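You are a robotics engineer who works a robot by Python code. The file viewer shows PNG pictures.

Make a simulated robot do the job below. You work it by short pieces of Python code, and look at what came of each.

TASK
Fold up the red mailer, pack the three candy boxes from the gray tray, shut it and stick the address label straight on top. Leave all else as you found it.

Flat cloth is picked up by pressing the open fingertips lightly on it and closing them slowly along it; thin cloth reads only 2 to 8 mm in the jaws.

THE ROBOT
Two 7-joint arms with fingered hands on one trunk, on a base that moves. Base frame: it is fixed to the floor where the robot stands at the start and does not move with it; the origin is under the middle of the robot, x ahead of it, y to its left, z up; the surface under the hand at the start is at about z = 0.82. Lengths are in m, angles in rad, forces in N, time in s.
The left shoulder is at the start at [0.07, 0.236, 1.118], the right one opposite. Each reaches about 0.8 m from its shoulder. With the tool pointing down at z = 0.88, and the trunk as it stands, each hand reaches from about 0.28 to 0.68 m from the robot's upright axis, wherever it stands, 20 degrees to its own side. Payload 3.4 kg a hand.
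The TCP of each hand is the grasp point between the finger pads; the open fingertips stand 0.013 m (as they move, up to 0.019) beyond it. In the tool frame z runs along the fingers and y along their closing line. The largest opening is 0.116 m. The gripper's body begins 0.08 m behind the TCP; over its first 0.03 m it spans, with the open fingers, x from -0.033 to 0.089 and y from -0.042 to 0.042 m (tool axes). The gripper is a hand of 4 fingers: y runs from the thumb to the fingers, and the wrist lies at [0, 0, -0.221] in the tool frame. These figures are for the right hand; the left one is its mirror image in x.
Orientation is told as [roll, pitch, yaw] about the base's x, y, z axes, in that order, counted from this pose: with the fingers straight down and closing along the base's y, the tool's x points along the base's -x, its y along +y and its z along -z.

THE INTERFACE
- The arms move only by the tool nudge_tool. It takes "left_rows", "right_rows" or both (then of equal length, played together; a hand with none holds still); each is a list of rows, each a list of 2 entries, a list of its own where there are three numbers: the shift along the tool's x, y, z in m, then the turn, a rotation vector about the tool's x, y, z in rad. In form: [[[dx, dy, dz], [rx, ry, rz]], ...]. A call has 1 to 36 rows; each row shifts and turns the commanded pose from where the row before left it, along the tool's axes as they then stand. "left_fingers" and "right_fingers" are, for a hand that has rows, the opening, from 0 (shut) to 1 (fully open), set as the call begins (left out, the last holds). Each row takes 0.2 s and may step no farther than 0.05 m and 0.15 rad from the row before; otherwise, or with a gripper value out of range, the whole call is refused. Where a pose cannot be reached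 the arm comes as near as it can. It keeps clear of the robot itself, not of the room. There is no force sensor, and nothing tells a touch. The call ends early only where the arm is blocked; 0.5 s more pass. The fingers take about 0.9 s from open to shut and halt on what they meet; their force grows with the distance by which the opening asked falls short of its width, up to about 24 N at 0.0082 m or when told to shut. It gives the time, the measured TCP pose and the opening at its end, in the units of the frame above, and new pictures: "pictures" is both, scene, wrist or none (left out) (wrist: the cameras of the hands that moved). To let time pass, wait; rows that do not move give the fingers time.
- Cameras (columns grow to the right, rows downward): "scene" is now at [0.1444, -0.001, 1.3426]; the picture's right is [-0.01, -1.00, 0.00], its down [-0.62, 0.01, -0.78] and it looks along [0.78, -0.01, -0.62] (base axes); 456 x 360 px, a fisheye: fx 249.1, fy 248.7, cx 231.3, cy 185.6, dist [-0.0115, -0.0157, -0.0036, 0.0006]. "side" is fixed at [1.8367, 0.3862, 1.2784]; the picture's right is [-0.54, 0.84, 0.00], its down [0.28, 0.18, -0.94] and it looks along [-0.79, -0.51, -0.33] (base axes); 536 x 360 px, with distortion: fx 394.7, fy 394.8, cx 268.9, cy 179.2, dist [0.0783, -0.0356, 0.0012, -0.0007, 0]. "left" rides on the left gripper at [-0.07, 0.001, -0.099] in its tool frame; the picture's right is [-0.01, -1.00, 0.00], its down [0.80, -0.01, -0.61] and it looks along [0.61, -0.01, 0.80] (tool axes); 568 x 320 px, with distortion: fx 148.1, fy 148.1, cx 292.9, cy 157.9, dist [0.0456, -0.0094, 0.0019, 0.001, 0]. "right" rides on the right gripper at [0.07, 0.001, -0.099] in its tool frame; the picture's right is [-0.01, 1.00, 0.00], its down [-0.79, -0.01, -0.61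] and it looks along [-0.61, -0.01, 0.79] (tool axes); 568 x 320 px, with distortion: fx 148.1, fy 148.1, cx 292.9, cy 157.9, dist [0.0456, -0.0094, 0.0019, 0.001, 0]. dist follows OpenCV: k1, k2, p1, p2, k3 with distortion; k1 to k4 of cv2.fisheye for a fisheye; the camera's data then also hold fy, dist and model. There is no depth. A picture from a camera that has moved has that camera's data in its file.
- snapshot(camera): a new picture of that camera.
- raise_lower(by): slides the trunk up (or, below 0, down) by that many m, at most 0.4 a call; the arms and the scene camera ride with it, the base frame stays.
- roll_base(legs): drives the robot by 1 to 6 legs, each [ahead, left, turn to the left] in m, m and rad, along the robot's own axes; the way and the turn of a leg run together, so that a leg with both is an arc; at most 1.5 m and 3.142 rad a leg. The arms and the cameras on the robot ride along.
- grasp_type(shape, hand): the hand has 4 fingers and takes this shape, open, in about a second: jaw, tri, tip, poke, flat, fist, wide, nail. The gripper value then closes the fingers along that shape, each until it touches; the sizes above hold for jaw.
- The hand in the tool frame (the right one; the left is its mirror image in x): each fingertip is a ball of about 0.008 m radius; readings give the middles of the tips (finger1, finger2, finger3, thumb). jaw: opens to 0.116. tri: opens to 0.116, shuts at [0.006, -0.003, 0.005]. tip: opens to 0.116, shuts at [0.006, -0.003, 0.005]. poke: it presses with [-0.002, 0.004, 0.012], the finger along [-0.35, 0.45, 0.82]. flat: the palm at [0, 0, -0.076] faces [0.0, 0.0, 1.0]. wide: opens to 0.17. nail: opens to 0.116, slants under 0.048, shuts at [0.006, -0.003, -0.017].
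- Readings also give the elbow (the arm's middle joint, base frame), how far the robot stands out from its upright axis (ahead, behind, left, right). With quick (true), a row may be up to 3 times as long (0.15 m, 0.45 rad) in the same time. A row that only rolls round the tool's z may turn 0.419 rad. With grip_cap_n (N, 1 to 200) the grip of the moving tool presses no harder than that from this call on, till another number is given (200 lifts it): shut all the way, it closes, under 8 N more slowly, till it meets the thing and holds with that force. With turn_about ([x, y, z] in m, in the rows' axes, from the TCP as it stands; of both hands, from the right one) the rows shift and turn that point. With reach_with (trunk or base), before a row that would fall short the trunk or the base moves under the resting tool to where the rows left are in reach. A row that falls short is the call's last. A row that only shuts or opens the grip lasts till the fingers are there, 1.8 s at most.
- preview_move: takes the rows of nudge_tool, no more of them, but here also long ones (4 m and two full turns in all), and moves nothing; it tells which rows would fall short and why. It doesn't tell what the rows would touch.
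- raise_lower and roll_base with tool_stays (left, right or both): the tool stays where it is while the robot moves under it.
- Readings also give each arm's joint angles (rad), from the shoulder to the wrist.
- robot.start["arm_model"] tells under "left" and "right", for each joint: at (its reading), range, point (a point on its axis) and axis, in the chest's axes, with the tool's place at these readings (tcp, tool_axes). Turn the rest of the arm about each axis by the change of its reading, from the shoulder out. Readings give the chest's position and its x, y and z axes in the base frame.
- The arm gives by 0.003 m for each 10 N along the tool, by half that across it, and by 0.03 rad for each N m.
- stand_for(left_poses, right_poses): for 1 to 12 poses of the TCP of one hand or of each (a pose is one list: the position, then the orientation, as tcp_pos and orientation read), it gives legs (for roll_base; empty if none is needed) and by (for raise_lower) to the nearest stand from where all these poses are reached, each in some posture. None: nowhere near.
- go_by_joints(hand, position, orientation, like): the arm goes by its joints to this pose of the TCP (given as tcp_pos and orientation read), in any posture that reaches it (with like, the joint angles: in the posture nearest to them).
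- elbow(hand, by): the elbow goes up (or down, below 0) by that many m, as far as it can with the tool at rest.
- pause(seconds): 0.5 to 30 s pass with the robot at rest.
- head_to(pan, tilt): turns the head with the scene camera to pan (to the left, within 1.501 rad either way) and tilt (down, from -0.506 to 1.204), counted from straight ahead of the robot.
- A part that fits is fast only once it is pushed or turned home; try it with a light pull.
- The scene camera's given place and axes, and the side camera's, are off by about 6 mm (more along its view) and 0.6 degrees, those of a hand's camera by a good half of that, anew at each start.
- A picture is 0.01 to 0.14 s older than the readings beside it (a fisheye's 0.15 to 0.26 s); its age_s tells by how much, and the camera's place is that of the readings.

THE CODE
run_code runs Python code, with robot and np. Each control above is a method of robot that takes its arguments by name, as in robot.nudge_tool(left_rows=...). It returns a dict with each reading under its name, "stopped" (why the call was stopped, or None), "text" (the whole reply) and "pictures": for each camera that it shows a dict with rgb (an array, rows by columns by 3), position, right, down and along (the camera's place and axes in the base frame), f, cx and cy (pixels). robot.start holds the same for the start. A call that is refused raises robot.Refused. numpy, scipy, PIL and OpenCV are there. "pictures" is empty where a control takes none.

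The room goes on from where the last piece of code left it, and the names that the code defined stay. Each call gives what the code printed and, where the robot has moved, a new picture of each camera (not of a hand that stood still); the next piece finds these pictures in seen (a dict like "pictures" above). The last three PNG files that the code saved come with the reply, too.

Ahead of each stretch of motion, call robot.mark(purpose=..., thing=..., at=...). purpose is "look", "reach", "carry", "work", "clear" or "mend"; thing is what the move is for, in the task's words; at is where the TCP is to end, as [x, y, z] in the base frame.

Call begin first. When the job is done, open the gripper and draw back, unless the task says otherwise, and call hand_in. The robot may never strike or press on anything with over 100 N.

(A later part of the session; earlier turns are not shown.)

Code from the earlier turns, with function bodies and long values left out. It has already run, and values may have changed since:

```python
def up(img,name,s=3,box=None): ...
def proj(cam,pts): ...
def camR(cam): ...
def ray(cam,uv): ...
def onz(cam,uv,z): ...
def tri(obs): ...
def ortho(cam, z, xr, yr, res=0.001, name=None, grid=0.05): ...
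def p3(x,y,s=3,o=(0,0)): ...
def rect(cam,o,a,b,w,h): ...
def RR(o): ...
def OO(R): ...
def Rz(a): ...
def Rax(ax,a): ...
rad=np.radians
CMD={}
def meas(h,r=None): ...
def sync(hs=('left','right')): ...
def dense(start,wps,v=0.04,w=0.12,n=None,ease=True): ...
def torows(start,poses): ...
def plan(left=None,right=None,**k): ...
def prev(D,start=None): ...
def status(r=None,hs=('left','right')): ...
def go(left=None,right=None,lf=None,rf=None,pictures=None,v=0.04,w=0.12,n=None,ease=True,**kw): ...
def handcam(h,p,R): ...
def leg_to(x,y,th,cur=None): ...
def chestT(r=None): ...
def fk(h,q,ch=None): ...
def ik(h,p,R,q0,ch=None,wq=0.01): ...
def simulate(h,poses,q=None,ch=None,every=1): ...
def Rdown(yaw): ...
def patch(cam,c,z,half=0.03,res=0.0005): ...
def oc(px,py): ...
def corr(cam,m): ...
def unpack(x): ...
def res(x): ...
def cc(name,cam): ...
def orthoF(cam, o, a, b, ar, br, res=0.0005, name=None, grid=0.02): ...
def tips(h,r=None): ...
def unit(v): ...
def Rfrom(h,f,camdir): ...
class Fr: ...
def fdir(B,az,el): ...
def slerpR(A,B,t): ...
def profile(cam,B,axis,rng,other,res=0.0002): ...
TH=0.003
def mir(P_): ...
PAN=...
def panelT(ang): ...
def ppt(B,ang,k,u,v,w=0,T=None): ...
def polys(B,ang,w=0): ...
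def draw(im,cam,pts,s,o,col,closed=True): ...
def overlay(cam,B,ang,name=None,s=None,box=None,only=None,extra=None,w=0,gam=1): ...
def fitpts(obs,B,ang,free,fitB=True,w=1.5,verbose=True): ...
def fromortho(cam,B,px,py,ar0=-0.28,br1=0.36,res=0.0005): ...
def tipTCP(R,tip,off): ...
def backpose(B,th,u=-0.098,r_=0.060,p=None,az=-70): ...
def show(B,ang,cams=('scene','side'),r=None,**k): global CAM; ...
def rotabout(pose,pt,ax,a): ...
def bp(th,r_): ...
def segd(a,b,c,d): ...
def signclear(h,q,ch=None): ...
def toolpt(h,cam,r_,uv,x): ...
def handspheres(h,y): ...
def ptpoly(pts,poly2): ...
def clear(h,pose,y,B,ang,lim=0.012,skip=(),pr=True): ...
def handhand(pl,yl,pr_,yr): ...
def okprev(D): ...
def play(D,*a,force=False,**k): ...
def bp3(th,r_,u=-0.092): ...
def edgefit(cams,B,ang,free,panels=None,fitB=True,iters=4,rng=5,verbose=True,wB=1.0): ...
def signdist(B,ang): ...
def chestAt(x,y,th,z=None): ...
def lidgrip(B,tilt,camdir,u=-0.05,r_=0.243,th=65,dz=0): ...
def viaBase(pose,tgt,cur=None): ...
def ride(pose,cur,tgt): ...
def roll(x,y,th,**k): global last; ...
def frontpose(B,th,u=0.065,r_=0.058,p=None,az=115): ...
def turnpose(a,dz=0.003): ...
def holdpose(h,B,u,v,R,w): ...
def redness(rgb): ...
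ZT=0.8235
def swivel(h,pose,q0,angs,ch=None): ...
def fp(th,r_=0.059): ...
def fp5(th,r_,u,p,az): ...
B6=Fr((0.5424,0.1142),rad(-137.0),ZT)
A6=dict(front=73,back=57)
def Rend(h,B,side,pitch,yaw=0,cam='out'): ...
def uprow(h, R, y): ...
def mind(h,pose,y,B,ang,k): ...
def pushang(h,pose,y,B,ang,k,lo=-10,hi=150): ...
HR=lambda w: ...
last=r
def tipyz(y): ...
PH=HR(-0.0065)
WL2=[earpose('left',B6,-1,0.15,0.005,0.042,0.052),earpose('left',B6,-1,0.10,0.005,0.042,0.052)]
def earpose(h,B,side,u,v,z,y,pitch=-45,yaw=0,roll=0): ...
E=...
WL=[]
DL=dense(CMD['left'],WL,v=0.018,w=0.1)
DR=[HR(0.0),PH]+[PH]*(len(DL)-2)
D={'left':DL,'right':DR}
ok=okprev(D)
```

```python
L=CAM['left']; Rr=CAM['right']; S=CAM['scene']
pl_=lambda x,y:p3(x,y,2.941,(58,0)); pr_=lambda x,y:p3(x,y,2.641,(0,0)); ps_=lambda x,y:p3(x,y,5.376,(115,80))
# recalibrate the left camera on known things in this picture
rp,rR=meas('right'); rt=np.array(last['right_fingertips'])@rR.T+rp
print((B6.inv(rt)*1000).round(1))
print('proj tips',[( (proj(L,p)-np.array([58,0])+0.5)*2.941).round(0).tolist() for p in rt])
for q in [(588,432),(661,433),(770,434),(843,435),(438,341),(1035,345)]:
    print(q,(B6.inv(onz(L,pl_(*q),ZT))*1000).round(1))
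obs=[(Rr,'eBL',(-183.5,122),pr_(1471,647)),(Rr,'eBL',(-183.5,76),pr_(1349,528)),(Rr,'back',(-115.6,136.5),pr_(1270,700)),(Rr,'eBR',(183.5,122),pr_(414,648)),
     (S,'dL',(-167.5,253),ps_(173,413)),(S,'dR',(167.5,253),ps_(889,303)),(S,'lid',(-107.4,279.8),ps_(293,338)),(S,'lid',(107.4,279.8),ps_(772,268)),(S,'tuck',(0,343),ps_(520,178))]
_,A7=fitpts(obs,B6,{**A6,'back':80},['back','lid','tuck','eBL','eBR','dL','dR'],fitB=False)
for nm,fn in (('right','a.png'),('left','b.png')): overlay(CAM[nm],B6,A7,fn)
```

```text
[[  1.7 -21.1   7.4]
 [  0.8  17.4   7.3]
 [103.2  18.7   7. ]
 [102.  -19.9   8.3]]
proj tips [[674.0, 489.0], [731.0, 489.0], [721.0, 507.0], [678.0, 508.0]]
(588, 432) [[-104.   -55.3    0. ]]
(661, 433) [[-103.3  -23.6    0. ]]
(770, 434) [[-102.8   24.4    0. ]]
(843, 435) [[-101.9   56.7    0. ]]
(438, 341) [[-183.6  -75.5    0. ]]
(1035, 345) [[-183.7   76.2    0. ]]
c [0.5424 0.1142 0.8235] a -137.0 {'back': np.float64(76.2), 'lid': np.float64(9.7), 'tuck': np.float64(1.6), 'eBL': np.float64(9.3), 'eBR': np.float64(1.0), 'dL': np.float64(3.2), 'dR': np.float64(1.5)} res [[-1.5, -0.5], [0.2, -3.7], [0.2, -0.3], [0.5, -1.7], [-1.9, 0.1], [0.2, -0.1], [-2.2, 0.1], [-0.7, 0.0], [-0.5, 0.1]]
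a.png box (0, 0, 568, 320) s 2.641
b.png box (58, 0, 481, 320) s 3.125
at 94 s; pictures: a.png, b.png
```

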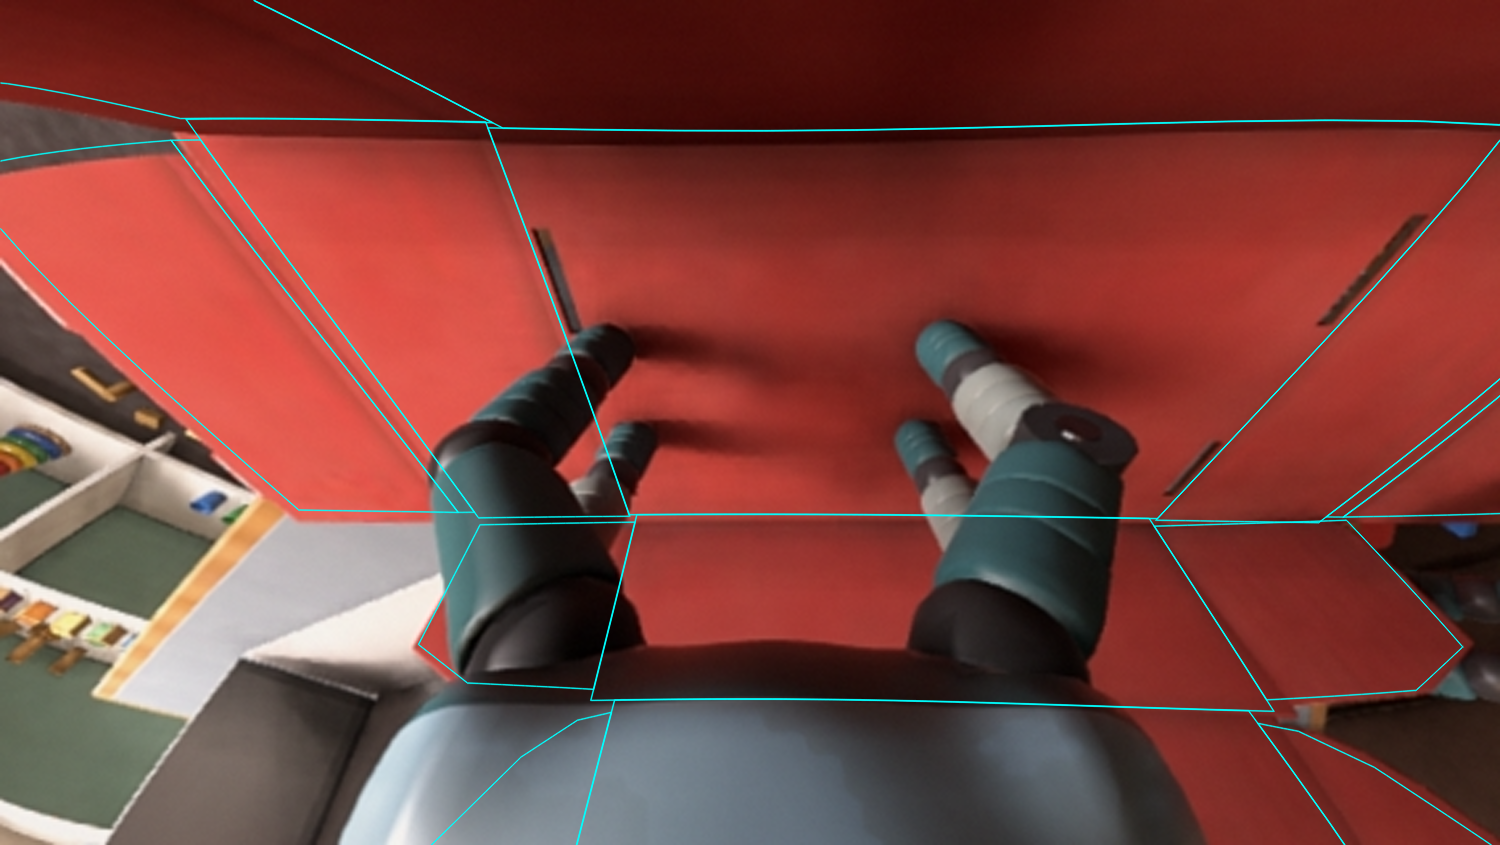

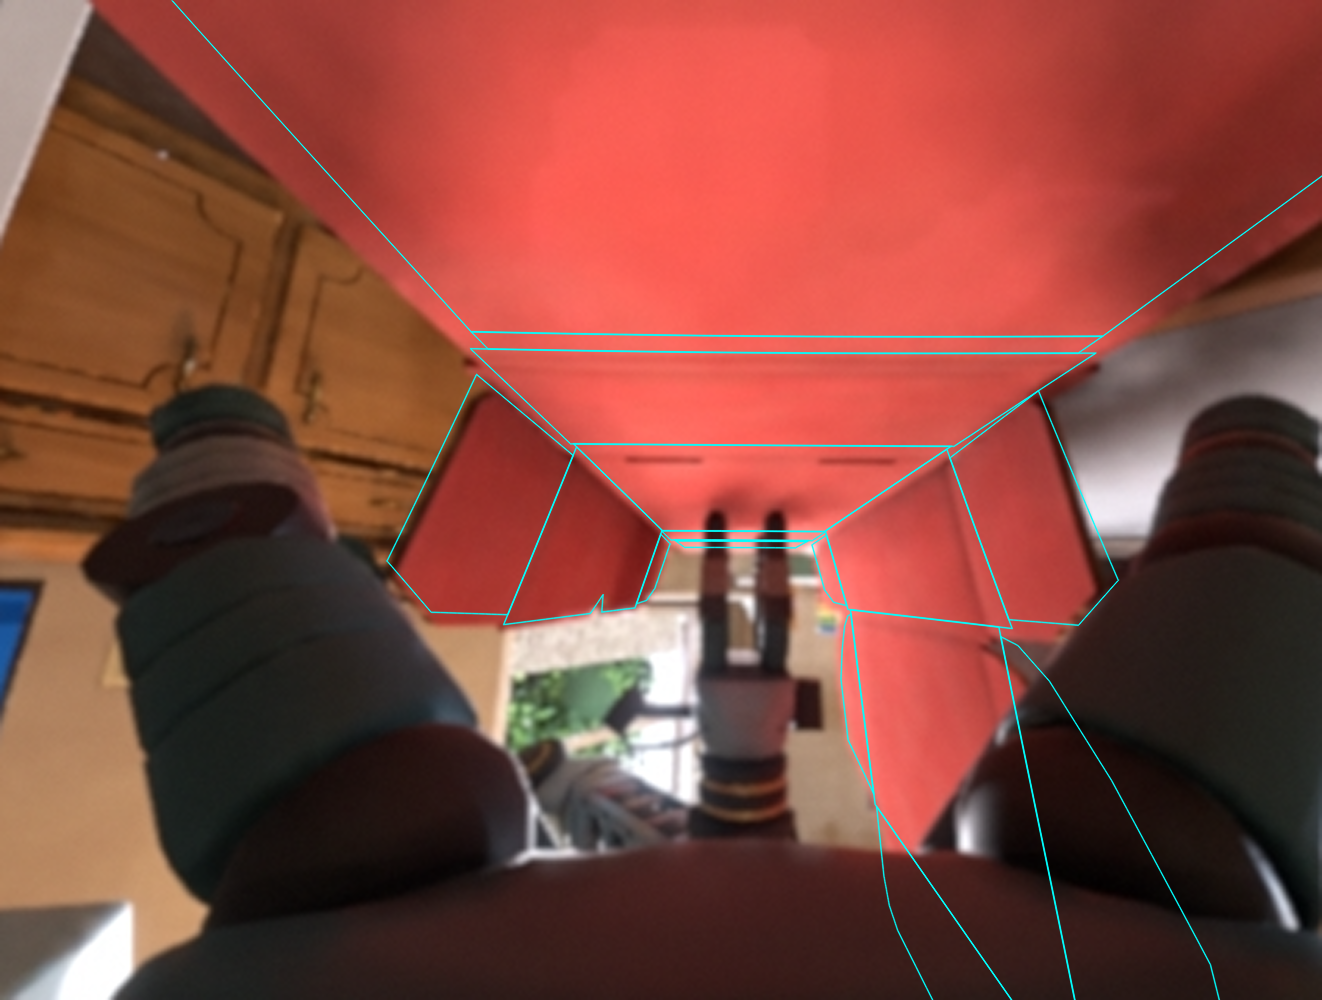

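```python
def cornersim(h,B,path,wall,ear,ratio,th0,rest=73,ph0=0,verbose=True,grav=0):
    """path: list of (pose,y). frictionless quasi-static wall+ear"""
    from scipy.optimize import minimize
    x=np.array([th0,ph0],float); pmax=0; out=[]
    sgn=-1 if wall=='front' else 1
    for pose,y in path:
        sp=handspheres(h,y); C=B.inv(pose[0]+np.array([s[1] for s in sp])@pose[1].T); rr=np.array([s[2] for s in sp])
        keep=np.array([s[0][:3] in('tip','dis','pro') for s in sp]); C=C[keep]; rr=rr[keep]; nm=[s[0] for s,k in zip(sp,keep) if k]
        def gap(x,full=False):
            T=panelT({wall:x[0],ear:x[1]}); loc=(C-T[ear][1])@T[ear][0]; d=ptpoly(loc,PAN[ear][3])-rr-TH/2
            loc2=(C-T[wall][1])@T[wall][0]; d2=ptpoly(loc2,PAN[wall][3])-rr-TH/2
            if full: i=np.argmin(d); return nm[i],(np.abs(loc[i,:2])*1000-[115.6,71.4]).round(0).tolist(),round(d[i]*1000,1),round(d2.min()*1000,1)
            return np.r_[np.sort(d)[:3],d2.min()]*1000
        def En(x):
            a=x[1]; m=max(pmax,41); pp=0.78*(m-41)
            e=0.5*(a-pp)**2 if a<=m else 0.5*(m-pp)**2+(m-pp)*(a-m)+0.5*0.22*(a-m)**2
            return (0.5*(x[0]-rest)**2+grav*np.sin(rad(x[0]))*57.3+ratio*e)/100
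        s=minimize(En,x,constraints=[dict(type='ineq',fun=gap)],bounds=[(x[0]-7,x[0]+7),(x[1]-12,min(x[1]+12,137))],method='SLSQP',options=dict(eps=0.05,maxiter=40,ftol=1e-3)); x=s.x; pmax=max(pmax,x[1])
        out.append((x.round(0).tolist(),)+gap(x,True))
    return out
def earpath(h,B,side,K,n=8):
    P=[]
    for a,b in zip(K[:-1],K[1:]):
        for t in np.linspace(0,1,n+1)[1:]:
            e=np.array(a)*(1-t)+np.array(b)*t; P.append((earpose(h,B,side,e[0],e[1],e[2],e[3],e[4]),e[3]))
    return P
K=[(0.164,-0.011,0.042,0.089,-50),(0.168,0,0.036,0.060,-54),(0.160,0,0.034,0.034,-56),(0.125,0,0.034,0.034,-56),(0.105,0,0.034,0.048,-56),(0.092,0,0.034,0.048,-56)]
P=earpath('left',B6,-1,K)
import time; t0=time.time()
for wall,ear,th0,ph0,g in (('front','eFL',73,2,0),('back','eBL',80,8,25)):
    for ratio in (0.3,1.0):
        o=cornersim('left',B6,P,wall,ear,ratio,th0,ph0=ph0,grav=g); print(wall,ratio)
        for i in range(3,len(o),4): print('   ',o[i])
print(time.time()-t0)
for p,y in P[7::8]: clear('left',p,y,B6,{**A6,'oL':1.5},lim=0.012,skip=('eFL','eBL','front','back'))
```

```text
front 0.3
    ([81.0, 15.0], 'distb+', [63.0, 57.0], np.float64(0.0), np.float64(40.9))
    ([78.0, 30.0], 'tipb+', [55.0, 34.0], np.float64(0.0), np.float64(46.3))
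    ([78.0, 43.0], 'tipb+', [57.0, 31.0], np.float64(0.0), np.float64(48.3))
    ([76.0, 54.0], 'tipb+', [62.0, 26.0], np.float64(0.0), np.float64(53.6))
    ([77.0, 69.0], 'tipb+', [51.0, 26.0], np.float64(0.0), np.float64(42.6))
    ([75.0, 90.0], 'tipb+', [45.0, 25.0], np.float64(0.0), np.float64(35.5))
    ([72.0, 105.0], 'tipb+', [39.0, 24.0], np.float64(-0.0), np.float64(30.0))
    ([67.0, 122.0], 'tipb+', [36.0, 24.0], np.float64(-0.0), np.float64(24.7))
    ([65.0, 129.0], 'tipb+', [39.0, 22.0], np.float64(0.0), np.float64(21.3))
    ([66.0, 136.0], 'tipb+', [42.0, 23.0], np.float64(0.0), np.float64(18.8))
front 1.0
    ([84.0, 12.0], 'distb+', [63.0, 57.0], np.float64(0.0), np.float64(41.1))
    ([89.0, 23.0], 'tipb+', [53.0, 37.0], np.float64(-0.0), np.float64(44.3))
    ([95.0, 34.0], 'tipb+', [52.0, 39.0], np.float64(0.0), np.float64(43.2))
    ([95.0, 48.0], 'tipb+', [55.0, 38.0], np.float64(0.0), np.float64(46.7))
    ([85.0, 68.0], 'tipb+', [48.0, 32.0], np.float64(-0.0), np.float64(38.9))
    ([73.0, 90.0], 'tipb+', [46.0, 23.0], np.float64(-0.0), np.float64(36.8))
    ([66.0, 104.0], 'tipb+', [41.0, 20.0], np.float64(0.0), np.float64(32.6))
    ([60.0, 120.0], 'tipb+', [38.0, 19.0], np.float64(-0.0), np.float64(25.0))
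    ([58.0, 127.0], 'tipb+', [41.0, 18.0], np.float64(-0.0), np.float64(21.5))
    ([57.0, 133.0], 'tipb+', [45.0, 17.0], np.float64(0.0), np.float64(19.0))
back 0.3
    ([57.0, 9.0], 'tipc-', [81.0, 13.0], np.float64(3.8), np.float64(46.3))
    ([62.0, 3.0], 'tipc-', [84.0, 8.0], np.float64(11.2), np.float64(49.7))
    ([62.0, 3.0], 'tipc-', [81.0, 2.0], np.float64(18.5), np.float64(52.4))
    ([62.0, 3.0], 'distc-', [81.0, 2.0], np.float64(28.7), np.float64(57.1))
    ([62.0, 3.0], 'distc-', [75.0, 20.0], np.float64(26.0), np.float64(46.9))
    ([62.0, 3.0], 'distc-', [68.0, 38.0], np.float64(24.6), np.float64(41.0))
    ([62.0, 3.0], 'distc-', [36.0, 5.0], np.float64(22.8), np.float64(33.9))
    ([62.0, 3.0], 'tipc-', [22.0, 2.0], np.float64(16.9), np.float64(24.9))
    ([62.0, 3.0], 'tipc-', [16.0, 2.0], np.float64(17.2), np.float64(21.4))
    ([62.0, 3.0], 'tipc-', [9.0, 2.0], np.float64(17.5), np.float64(19.0))
back 1.0
    ([57.0, 9.0], 'tipc-', [81.0, 13.0], np.float64(3.8), np.float64(46.3))
    ([59.0, -0.0], 'tipc-', [83.0, 7.0], np.float64(13.9), np.float64(50.3))
    ([59.0, -0.0], 'tipc-', [79.0, 0.0], np.float64(21.8), np.float64(53.0))
    ([59.0, -0.0], 'distc-', [80.0, -0.0], np.float64(32.2), np.float64(57.6))
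    ([59.0, -0.0], 'distc-', [69.0, 12.0], np.float64(30.1), np.float64(47.5))
    ([59.0, -0.0], 'distc-', [66.0, 36.0], np.float64(29.9), np.float64(41.6))
    ([59.0, -0.0], 'distc-', [35.0, 3.0], np.float64(24.8), np.float64(34.7))
    ([59.0, -0.0], 'tipc-', [21.0, 0.0], np.float64(18.2), np.float64(25.0))
    ([59.0, -0.0], 'tipc-', [14.0, 0.0], np.float64(18.2), np.float64(21.5))
    ([59.0, -0.0], 'tipc-', [8.0, 0.0], np.float64(18.1), np.float64(19.0))
3.9692299365997314
   left oL: tipc+ 8, tipc- 8 | sL: tipc+ 4, tipc- 4, distc- 11, distc+ 11 | iL: tipc+ 4, tipc- 4, distc- 9, distc+ 9 | table: tipc- 9
   left oL: tipc+ 4, tipc- 4, distc- 10, distc+ 10 | sL: tipc+ 3, tipc- 3, distc- 8, distc+ 8 | iL: tipc+ 3, tipc- 3, distc- 8, distc+ 8
   left oL: tipc+ 4, tipc- 4, distc- 9, distc+ 9 | table: tipc- 8
   left oL: tipc- 4, tipc+ 4, distc- 10, distc+ 10 | table: tipc- 8
   left floor: tipc+ 5, tipc- 5 | oL: tipc- 5, tipc+ 5, distc- 10, distc+ 10 | table: tipc- 8, tipc+ 10
at 94 s; pictures: none, as the robot has not moved
```

```python
P1=earpose('left',B6,-1,0.158,0.001,0.037,0.035,-53)
P2=earpose('left',B6,-1,0.150,0.002,0.036,0.035,-55)
print((B6.inv(CMD['left'][0])*1000).round(1),(B6.inv(P1[0])*1000).round(1),(B6.inv(P2[0])*1000).round(1))
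D={'left':dense(CMD['left'],[P1],n=2)+[P1,P2]}
r=play(D,0.32,None,pictures='both')
print(last['left_fingertips'])
show(B6,{**A6,'back':88,'front':88,'eBL':58,'eFL':58},cams=('scene','left','right'))
```

```text
[-172.8  -11.    22.9] [-175.6    1.    28.8] [-167.9    2.    28.4]
left [0.6698 0.228  0.8503] rpy [-0.01   0.614  0.748] err mm [ 3.3  0.8 -1.6] rad [-0.008 -0.003  0.003] w 0.1079 q [0.272, 0.74, -0.428, 1.775, 1.292, -1.337, -2.573] elb [0.6932, 0.6187, 1.0124]
t 95.1 stopped None base [0.2683, 0.5039, -0.962] chest [0.2712, 0.5037, 1.2113]
[[-0.0196, 0.0551, 0.0043], [0.0185, 0.0925, -0.012], [0.0196, -0.0961, -0.015], [-0.0185, -0.0443, 0.0051]]
a.png box (115, 97, 333, 266) s 5.917
b.png box (173, 0, 547, 320) s 3.125
c.png box (0, 30, 568, 320) s 2.641
at 97 s; pictures: scene, left, side, a.png, b.png, c.png
```

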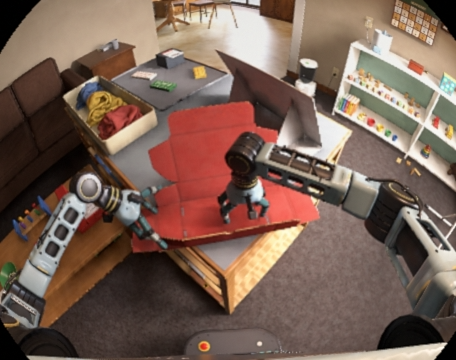

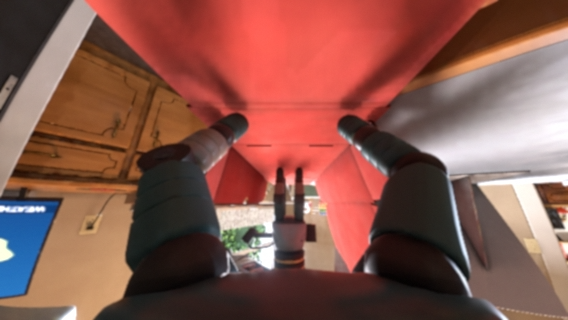

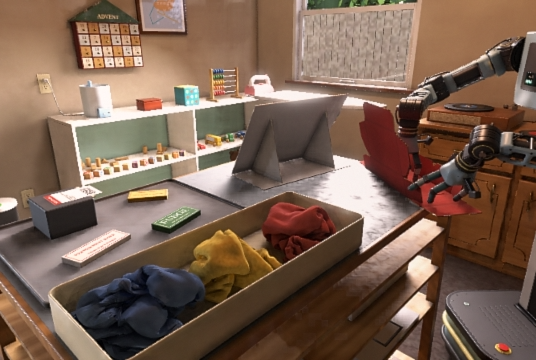

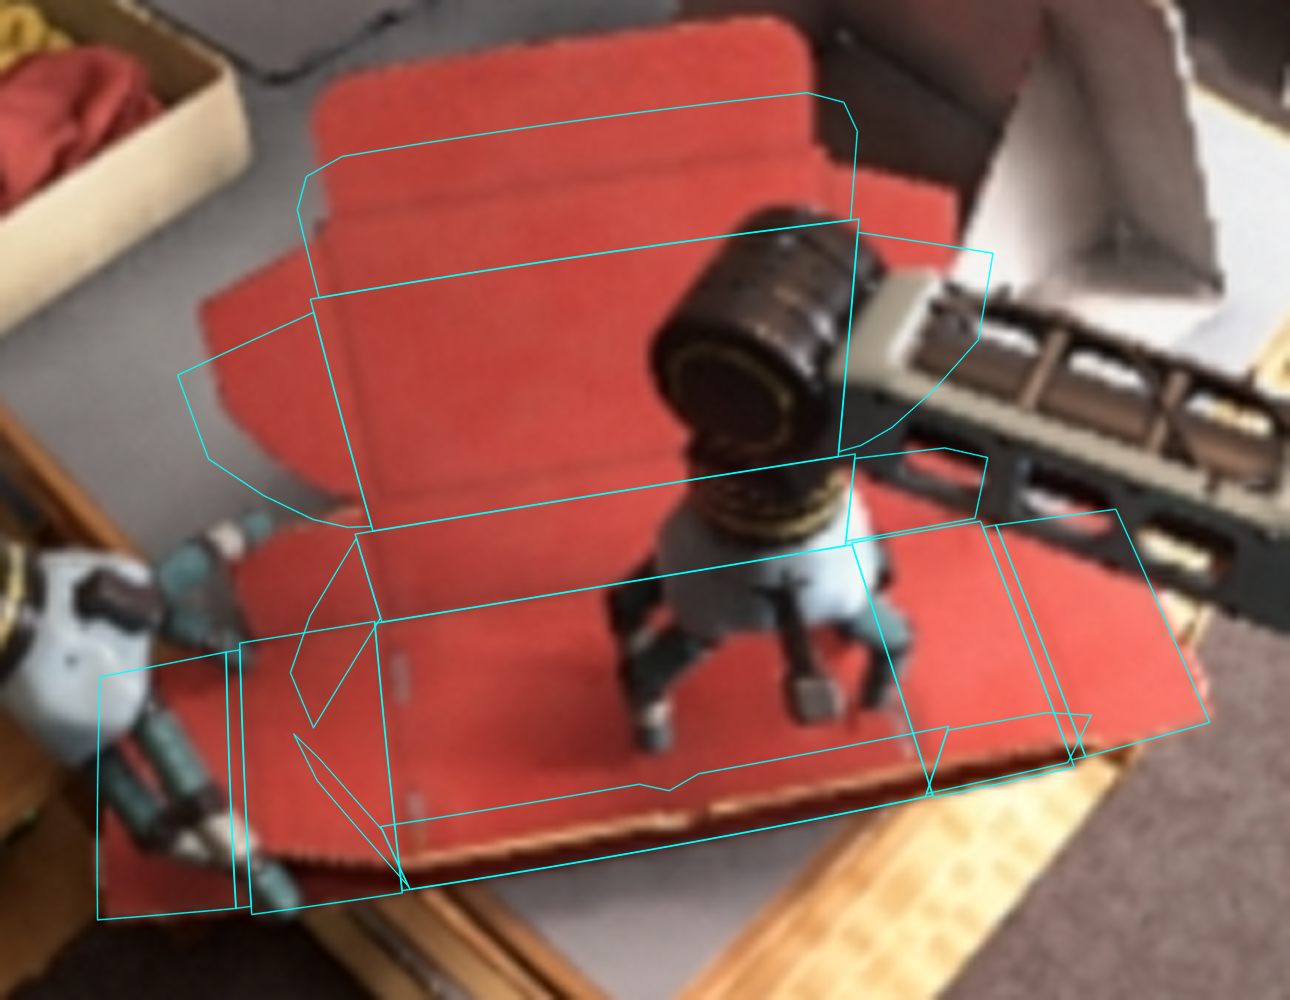

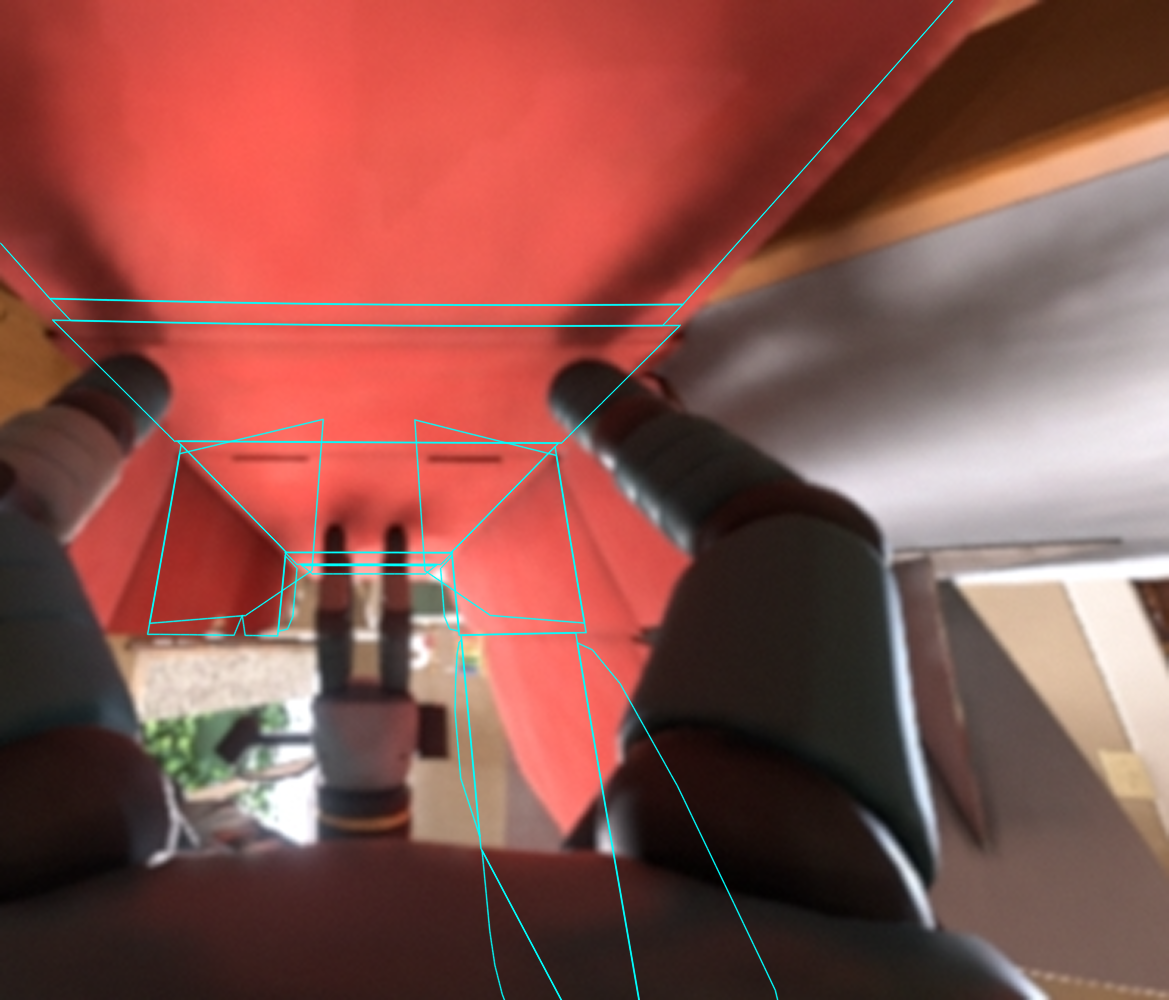

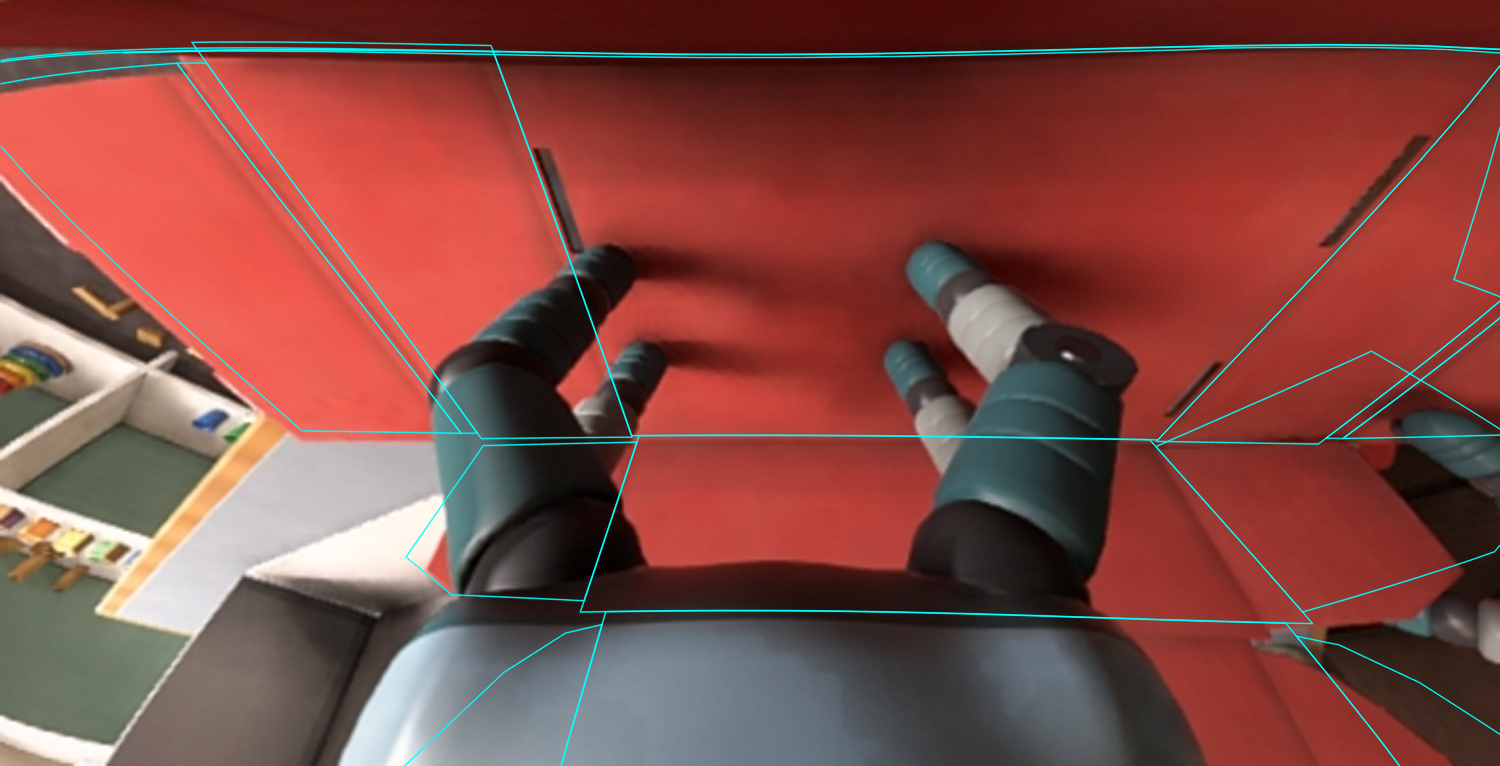

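```python
r=robot.snapshot(camera='left'); print(r.keys()); print(r['text'])
up(r['pictures']['left']['rgb'],'a.png',2.5)
up(robot.snapshot(camera='scene')['pictures']['scene']['rgb'],'b.png',8,(100,150,230,270))
```

```text
dict_keys(['stopped', 'text', 'taken', 'pictures'])
taken
at 100 s; pictures: a.png, b.png
```

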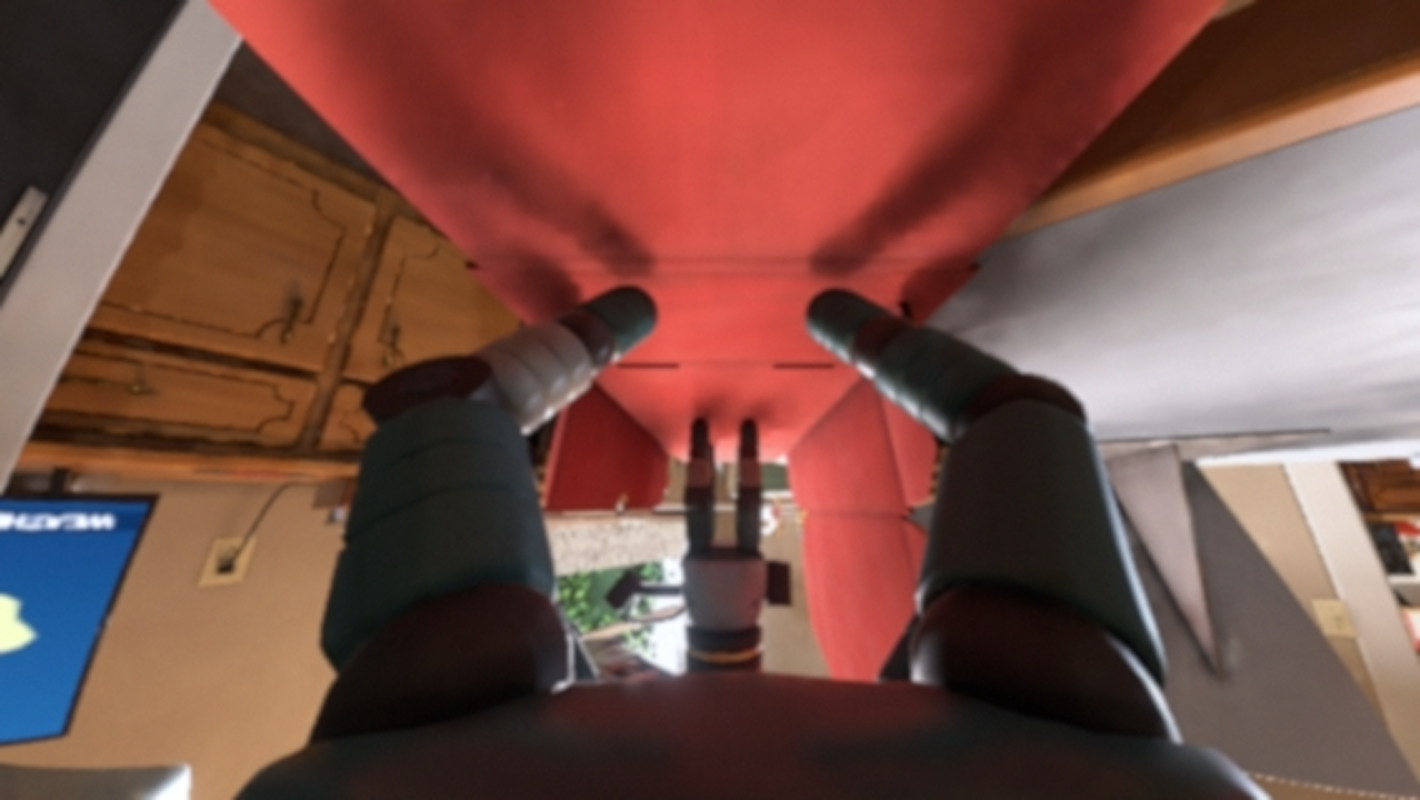

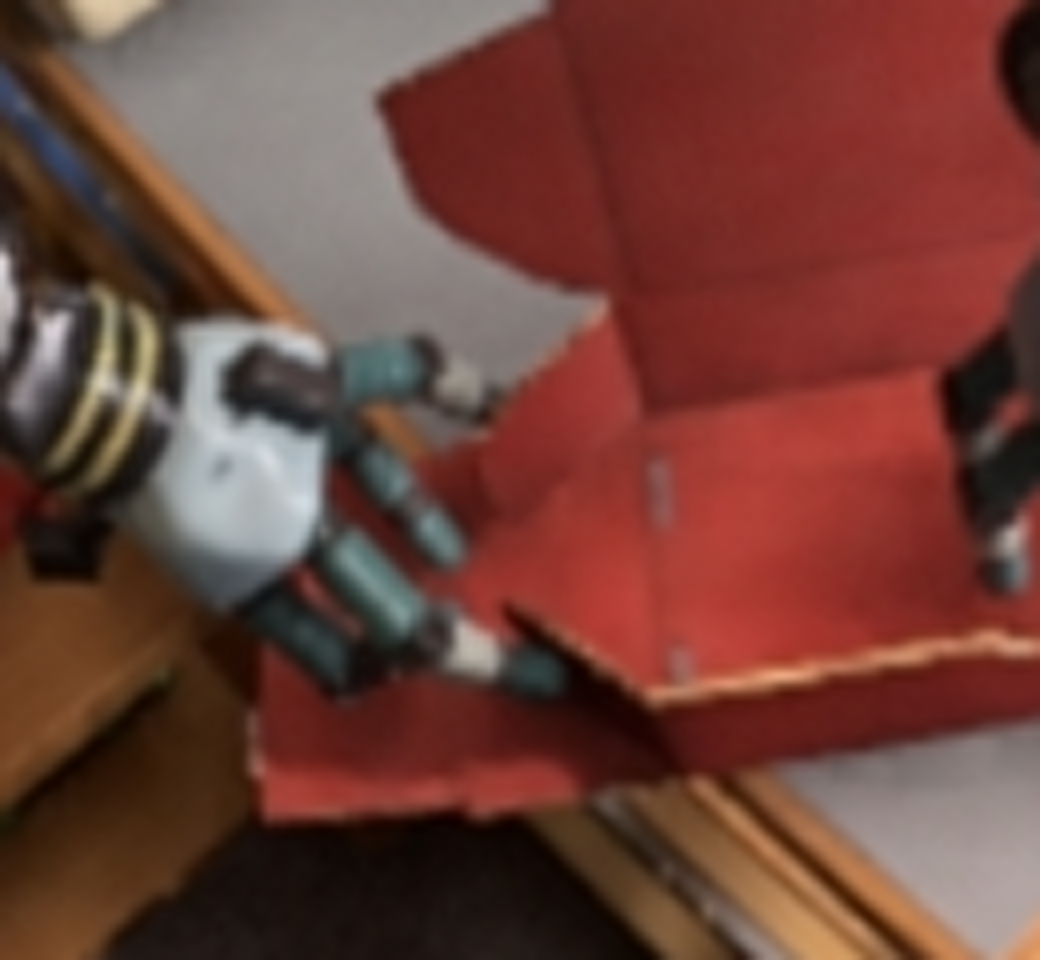

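```python
last=robot.pause(seconds=0.5); status(); print(last['left_fingertips'])
print((B6.inv(np.array(tips('left')))*1000).round(1))
show(B6,{**A6,'back':90,'front':95,'eBL':40,'eFL':50},cams=('scene','left','right'))
```

```text
left [0.6697 0.2276 0.8504] rpy [-0.011  0.615  0.747] err mm [ 3.2  0.4 -1.5] rad [-0.009 -0.003  0.003] w 0.0522 q [0.274, 0.74, -0.428, 1.773, 1.292, -1.339, -2.573] elb [0.6932, 0.6187, 1.0124]
right [0.5033 0.0798 0.8355] rpy [ 0.     0.    -0.816] err mm [3.2 0.9 5.5] rad [0.    0.    0.004] w 0.0828 q [1.044, 0.335, -1.344, 1.417, 1.075, -1.531, -0.684] elb [0.1958, 0.0813, 1.0789]
t 100.5 stopped None base [0.2683, 0.5039, -0.964] chest [0.2712, 0.5034, 1.2112]
[[-0.0196, 0.0345, 0.0036], [0.0193, 0.0315, 0.0031], [0.0193, -0.0303, 0.0029], [-0.0192, -0.0344, 0.0052]]
[[-184.3  -30.5   12.3]
 [-152.8  -27.6   35.2]
 [-153.1   34.2   35.9]
 [-183.2   38.4   11.9]]
a.png box (115, 99, 333, 267) s 5.952
b.png box (173, 0, 546, 320) s 3.125
c.png box (0, 28, 568, 320) s 2.641
at 101 s; pictures: scene, left, side, a.png, b.png, c.png
```

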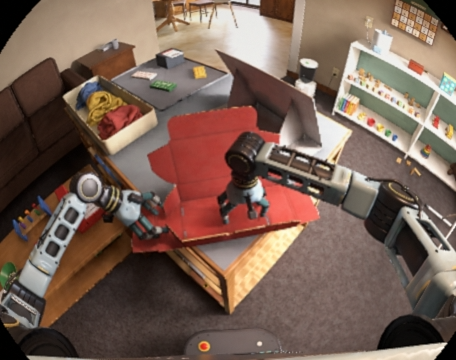

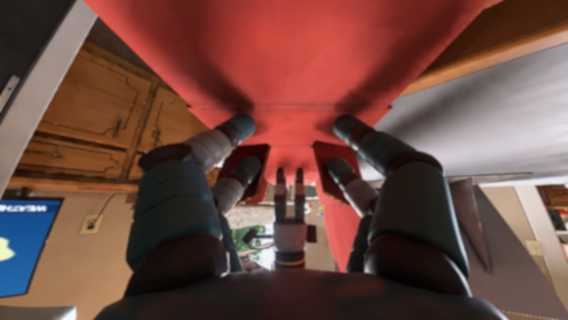

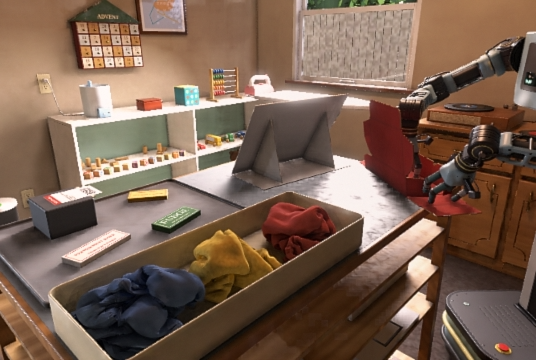

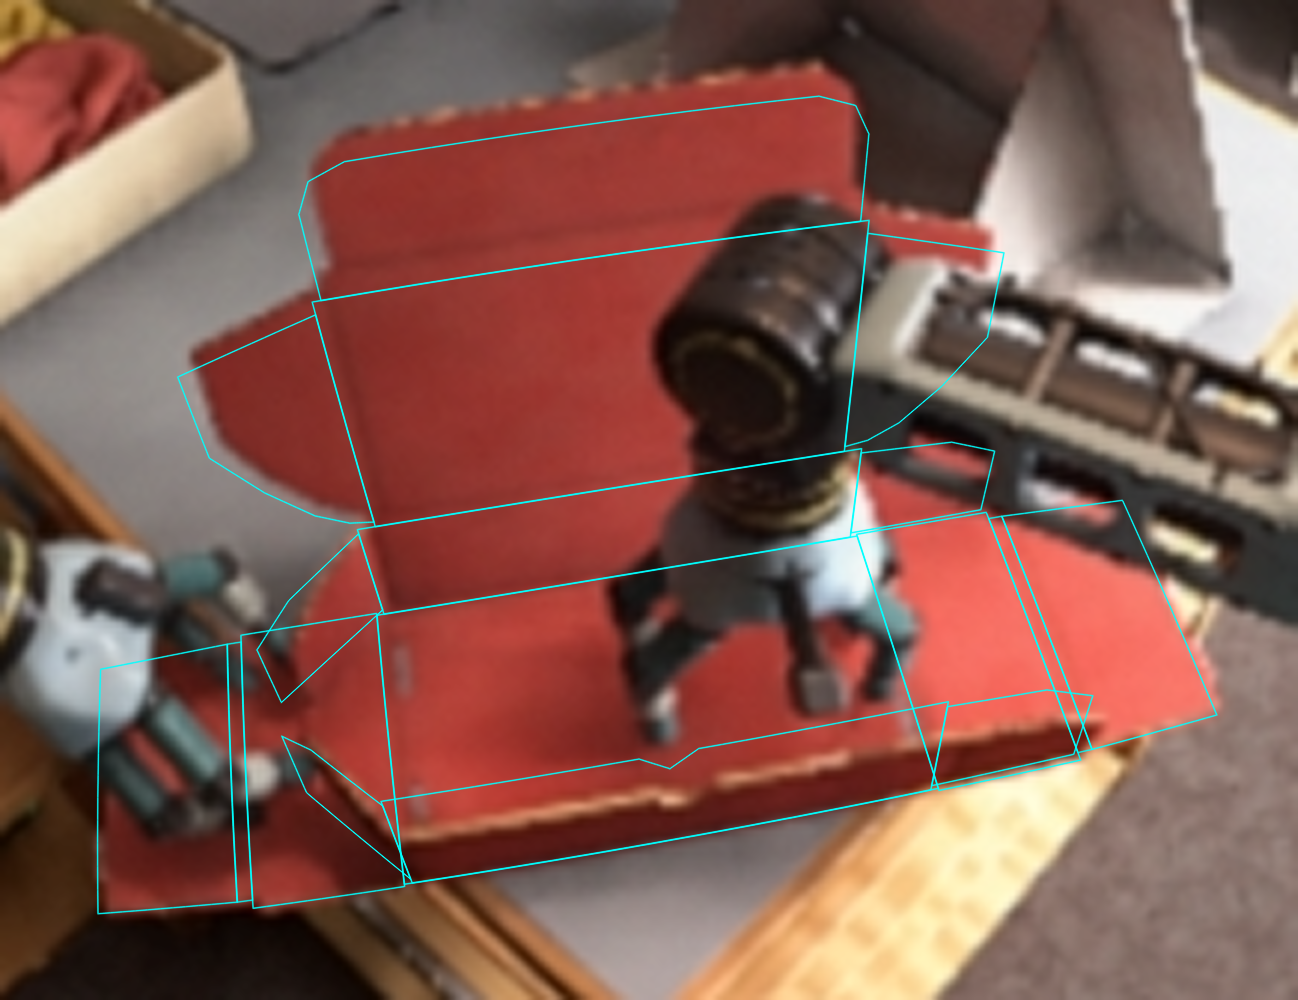

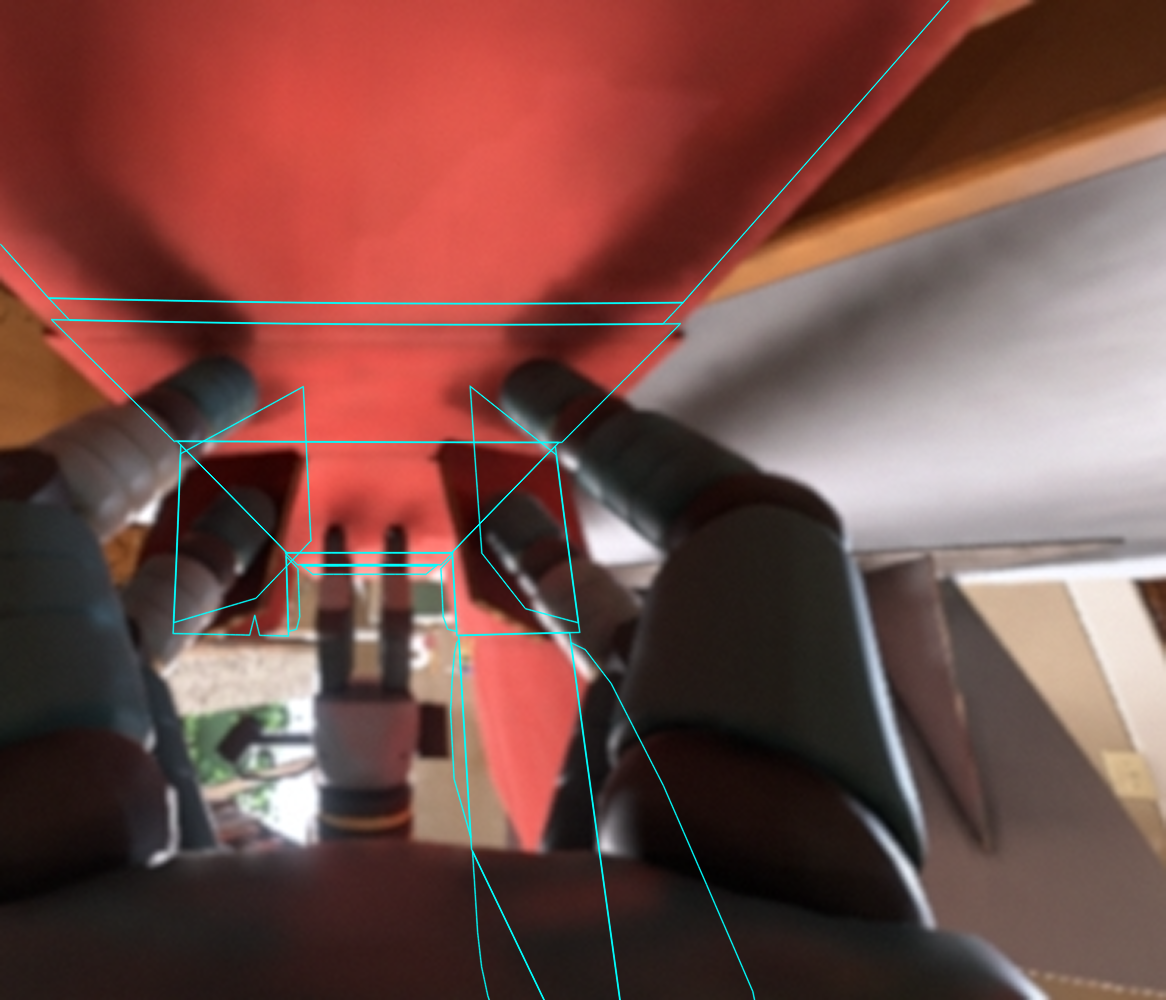

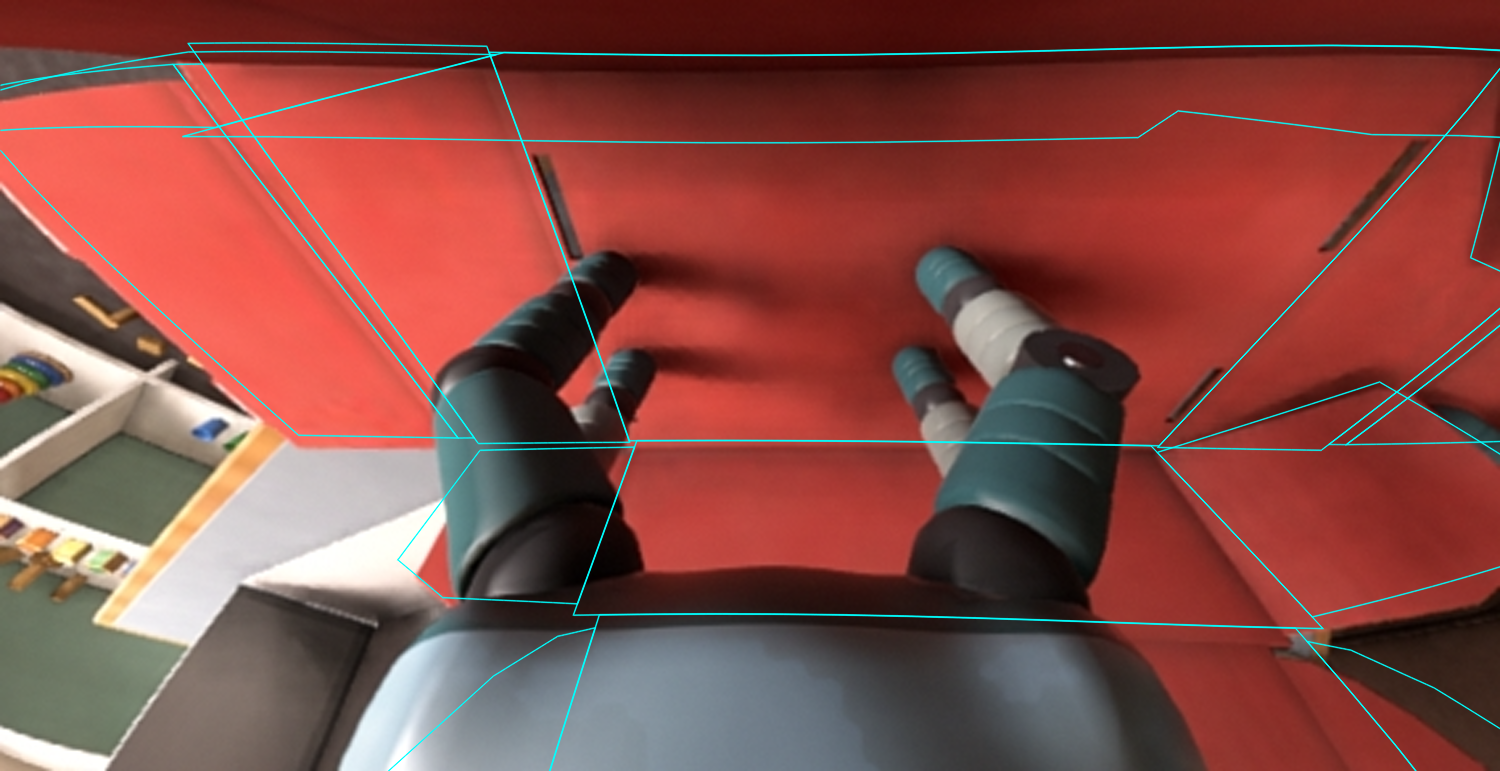

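```python
P3=earpose('left',B6,-1,0.091,0.002,0.036,0.046,-55)
r=go(left=[P3],lf=(0.092-0.016)/0.17,v=0.014,pictures='both')
print((B6.inv(np.array(tips('left')))*1000).round(1))
show(B6,{**A6,'back':58,'front':65,'eBL':130,'eFL':130},cams=('scene','left','right'))
```

```text
left [0.6271 0.1877 0.8523] rpy [-0.011  0.615  0.747] err mm [ 3.3  0.3 -0.4] rad [-0.009 -0.003  0.003] w 0.0748 q [0.363, 0.614, -0.541, 1.759, 1.176, -1.333, -2.459] elb [0.6827, 0.5785, 1.0003]
t 102.7 stopped None base [0.2683, 0.5039, -0.964] chest [0.2711, 0.5034, 1.2113]
[[-124.9  -41.7   13.8]
 [ -93.6  -39.7   35. ]
 [ -93.6   49.    36.3]
 [-124.7   49.9   14.3]]
a.png box (115, 80, 333, 267) s 5.348
b.png box (44, 0, 568, 320) s 2.863
c.png box (0, 0, 568, 320) s 2.641
at 103 s; pictures: scene, left, side, a.png, b.png, c.png
```

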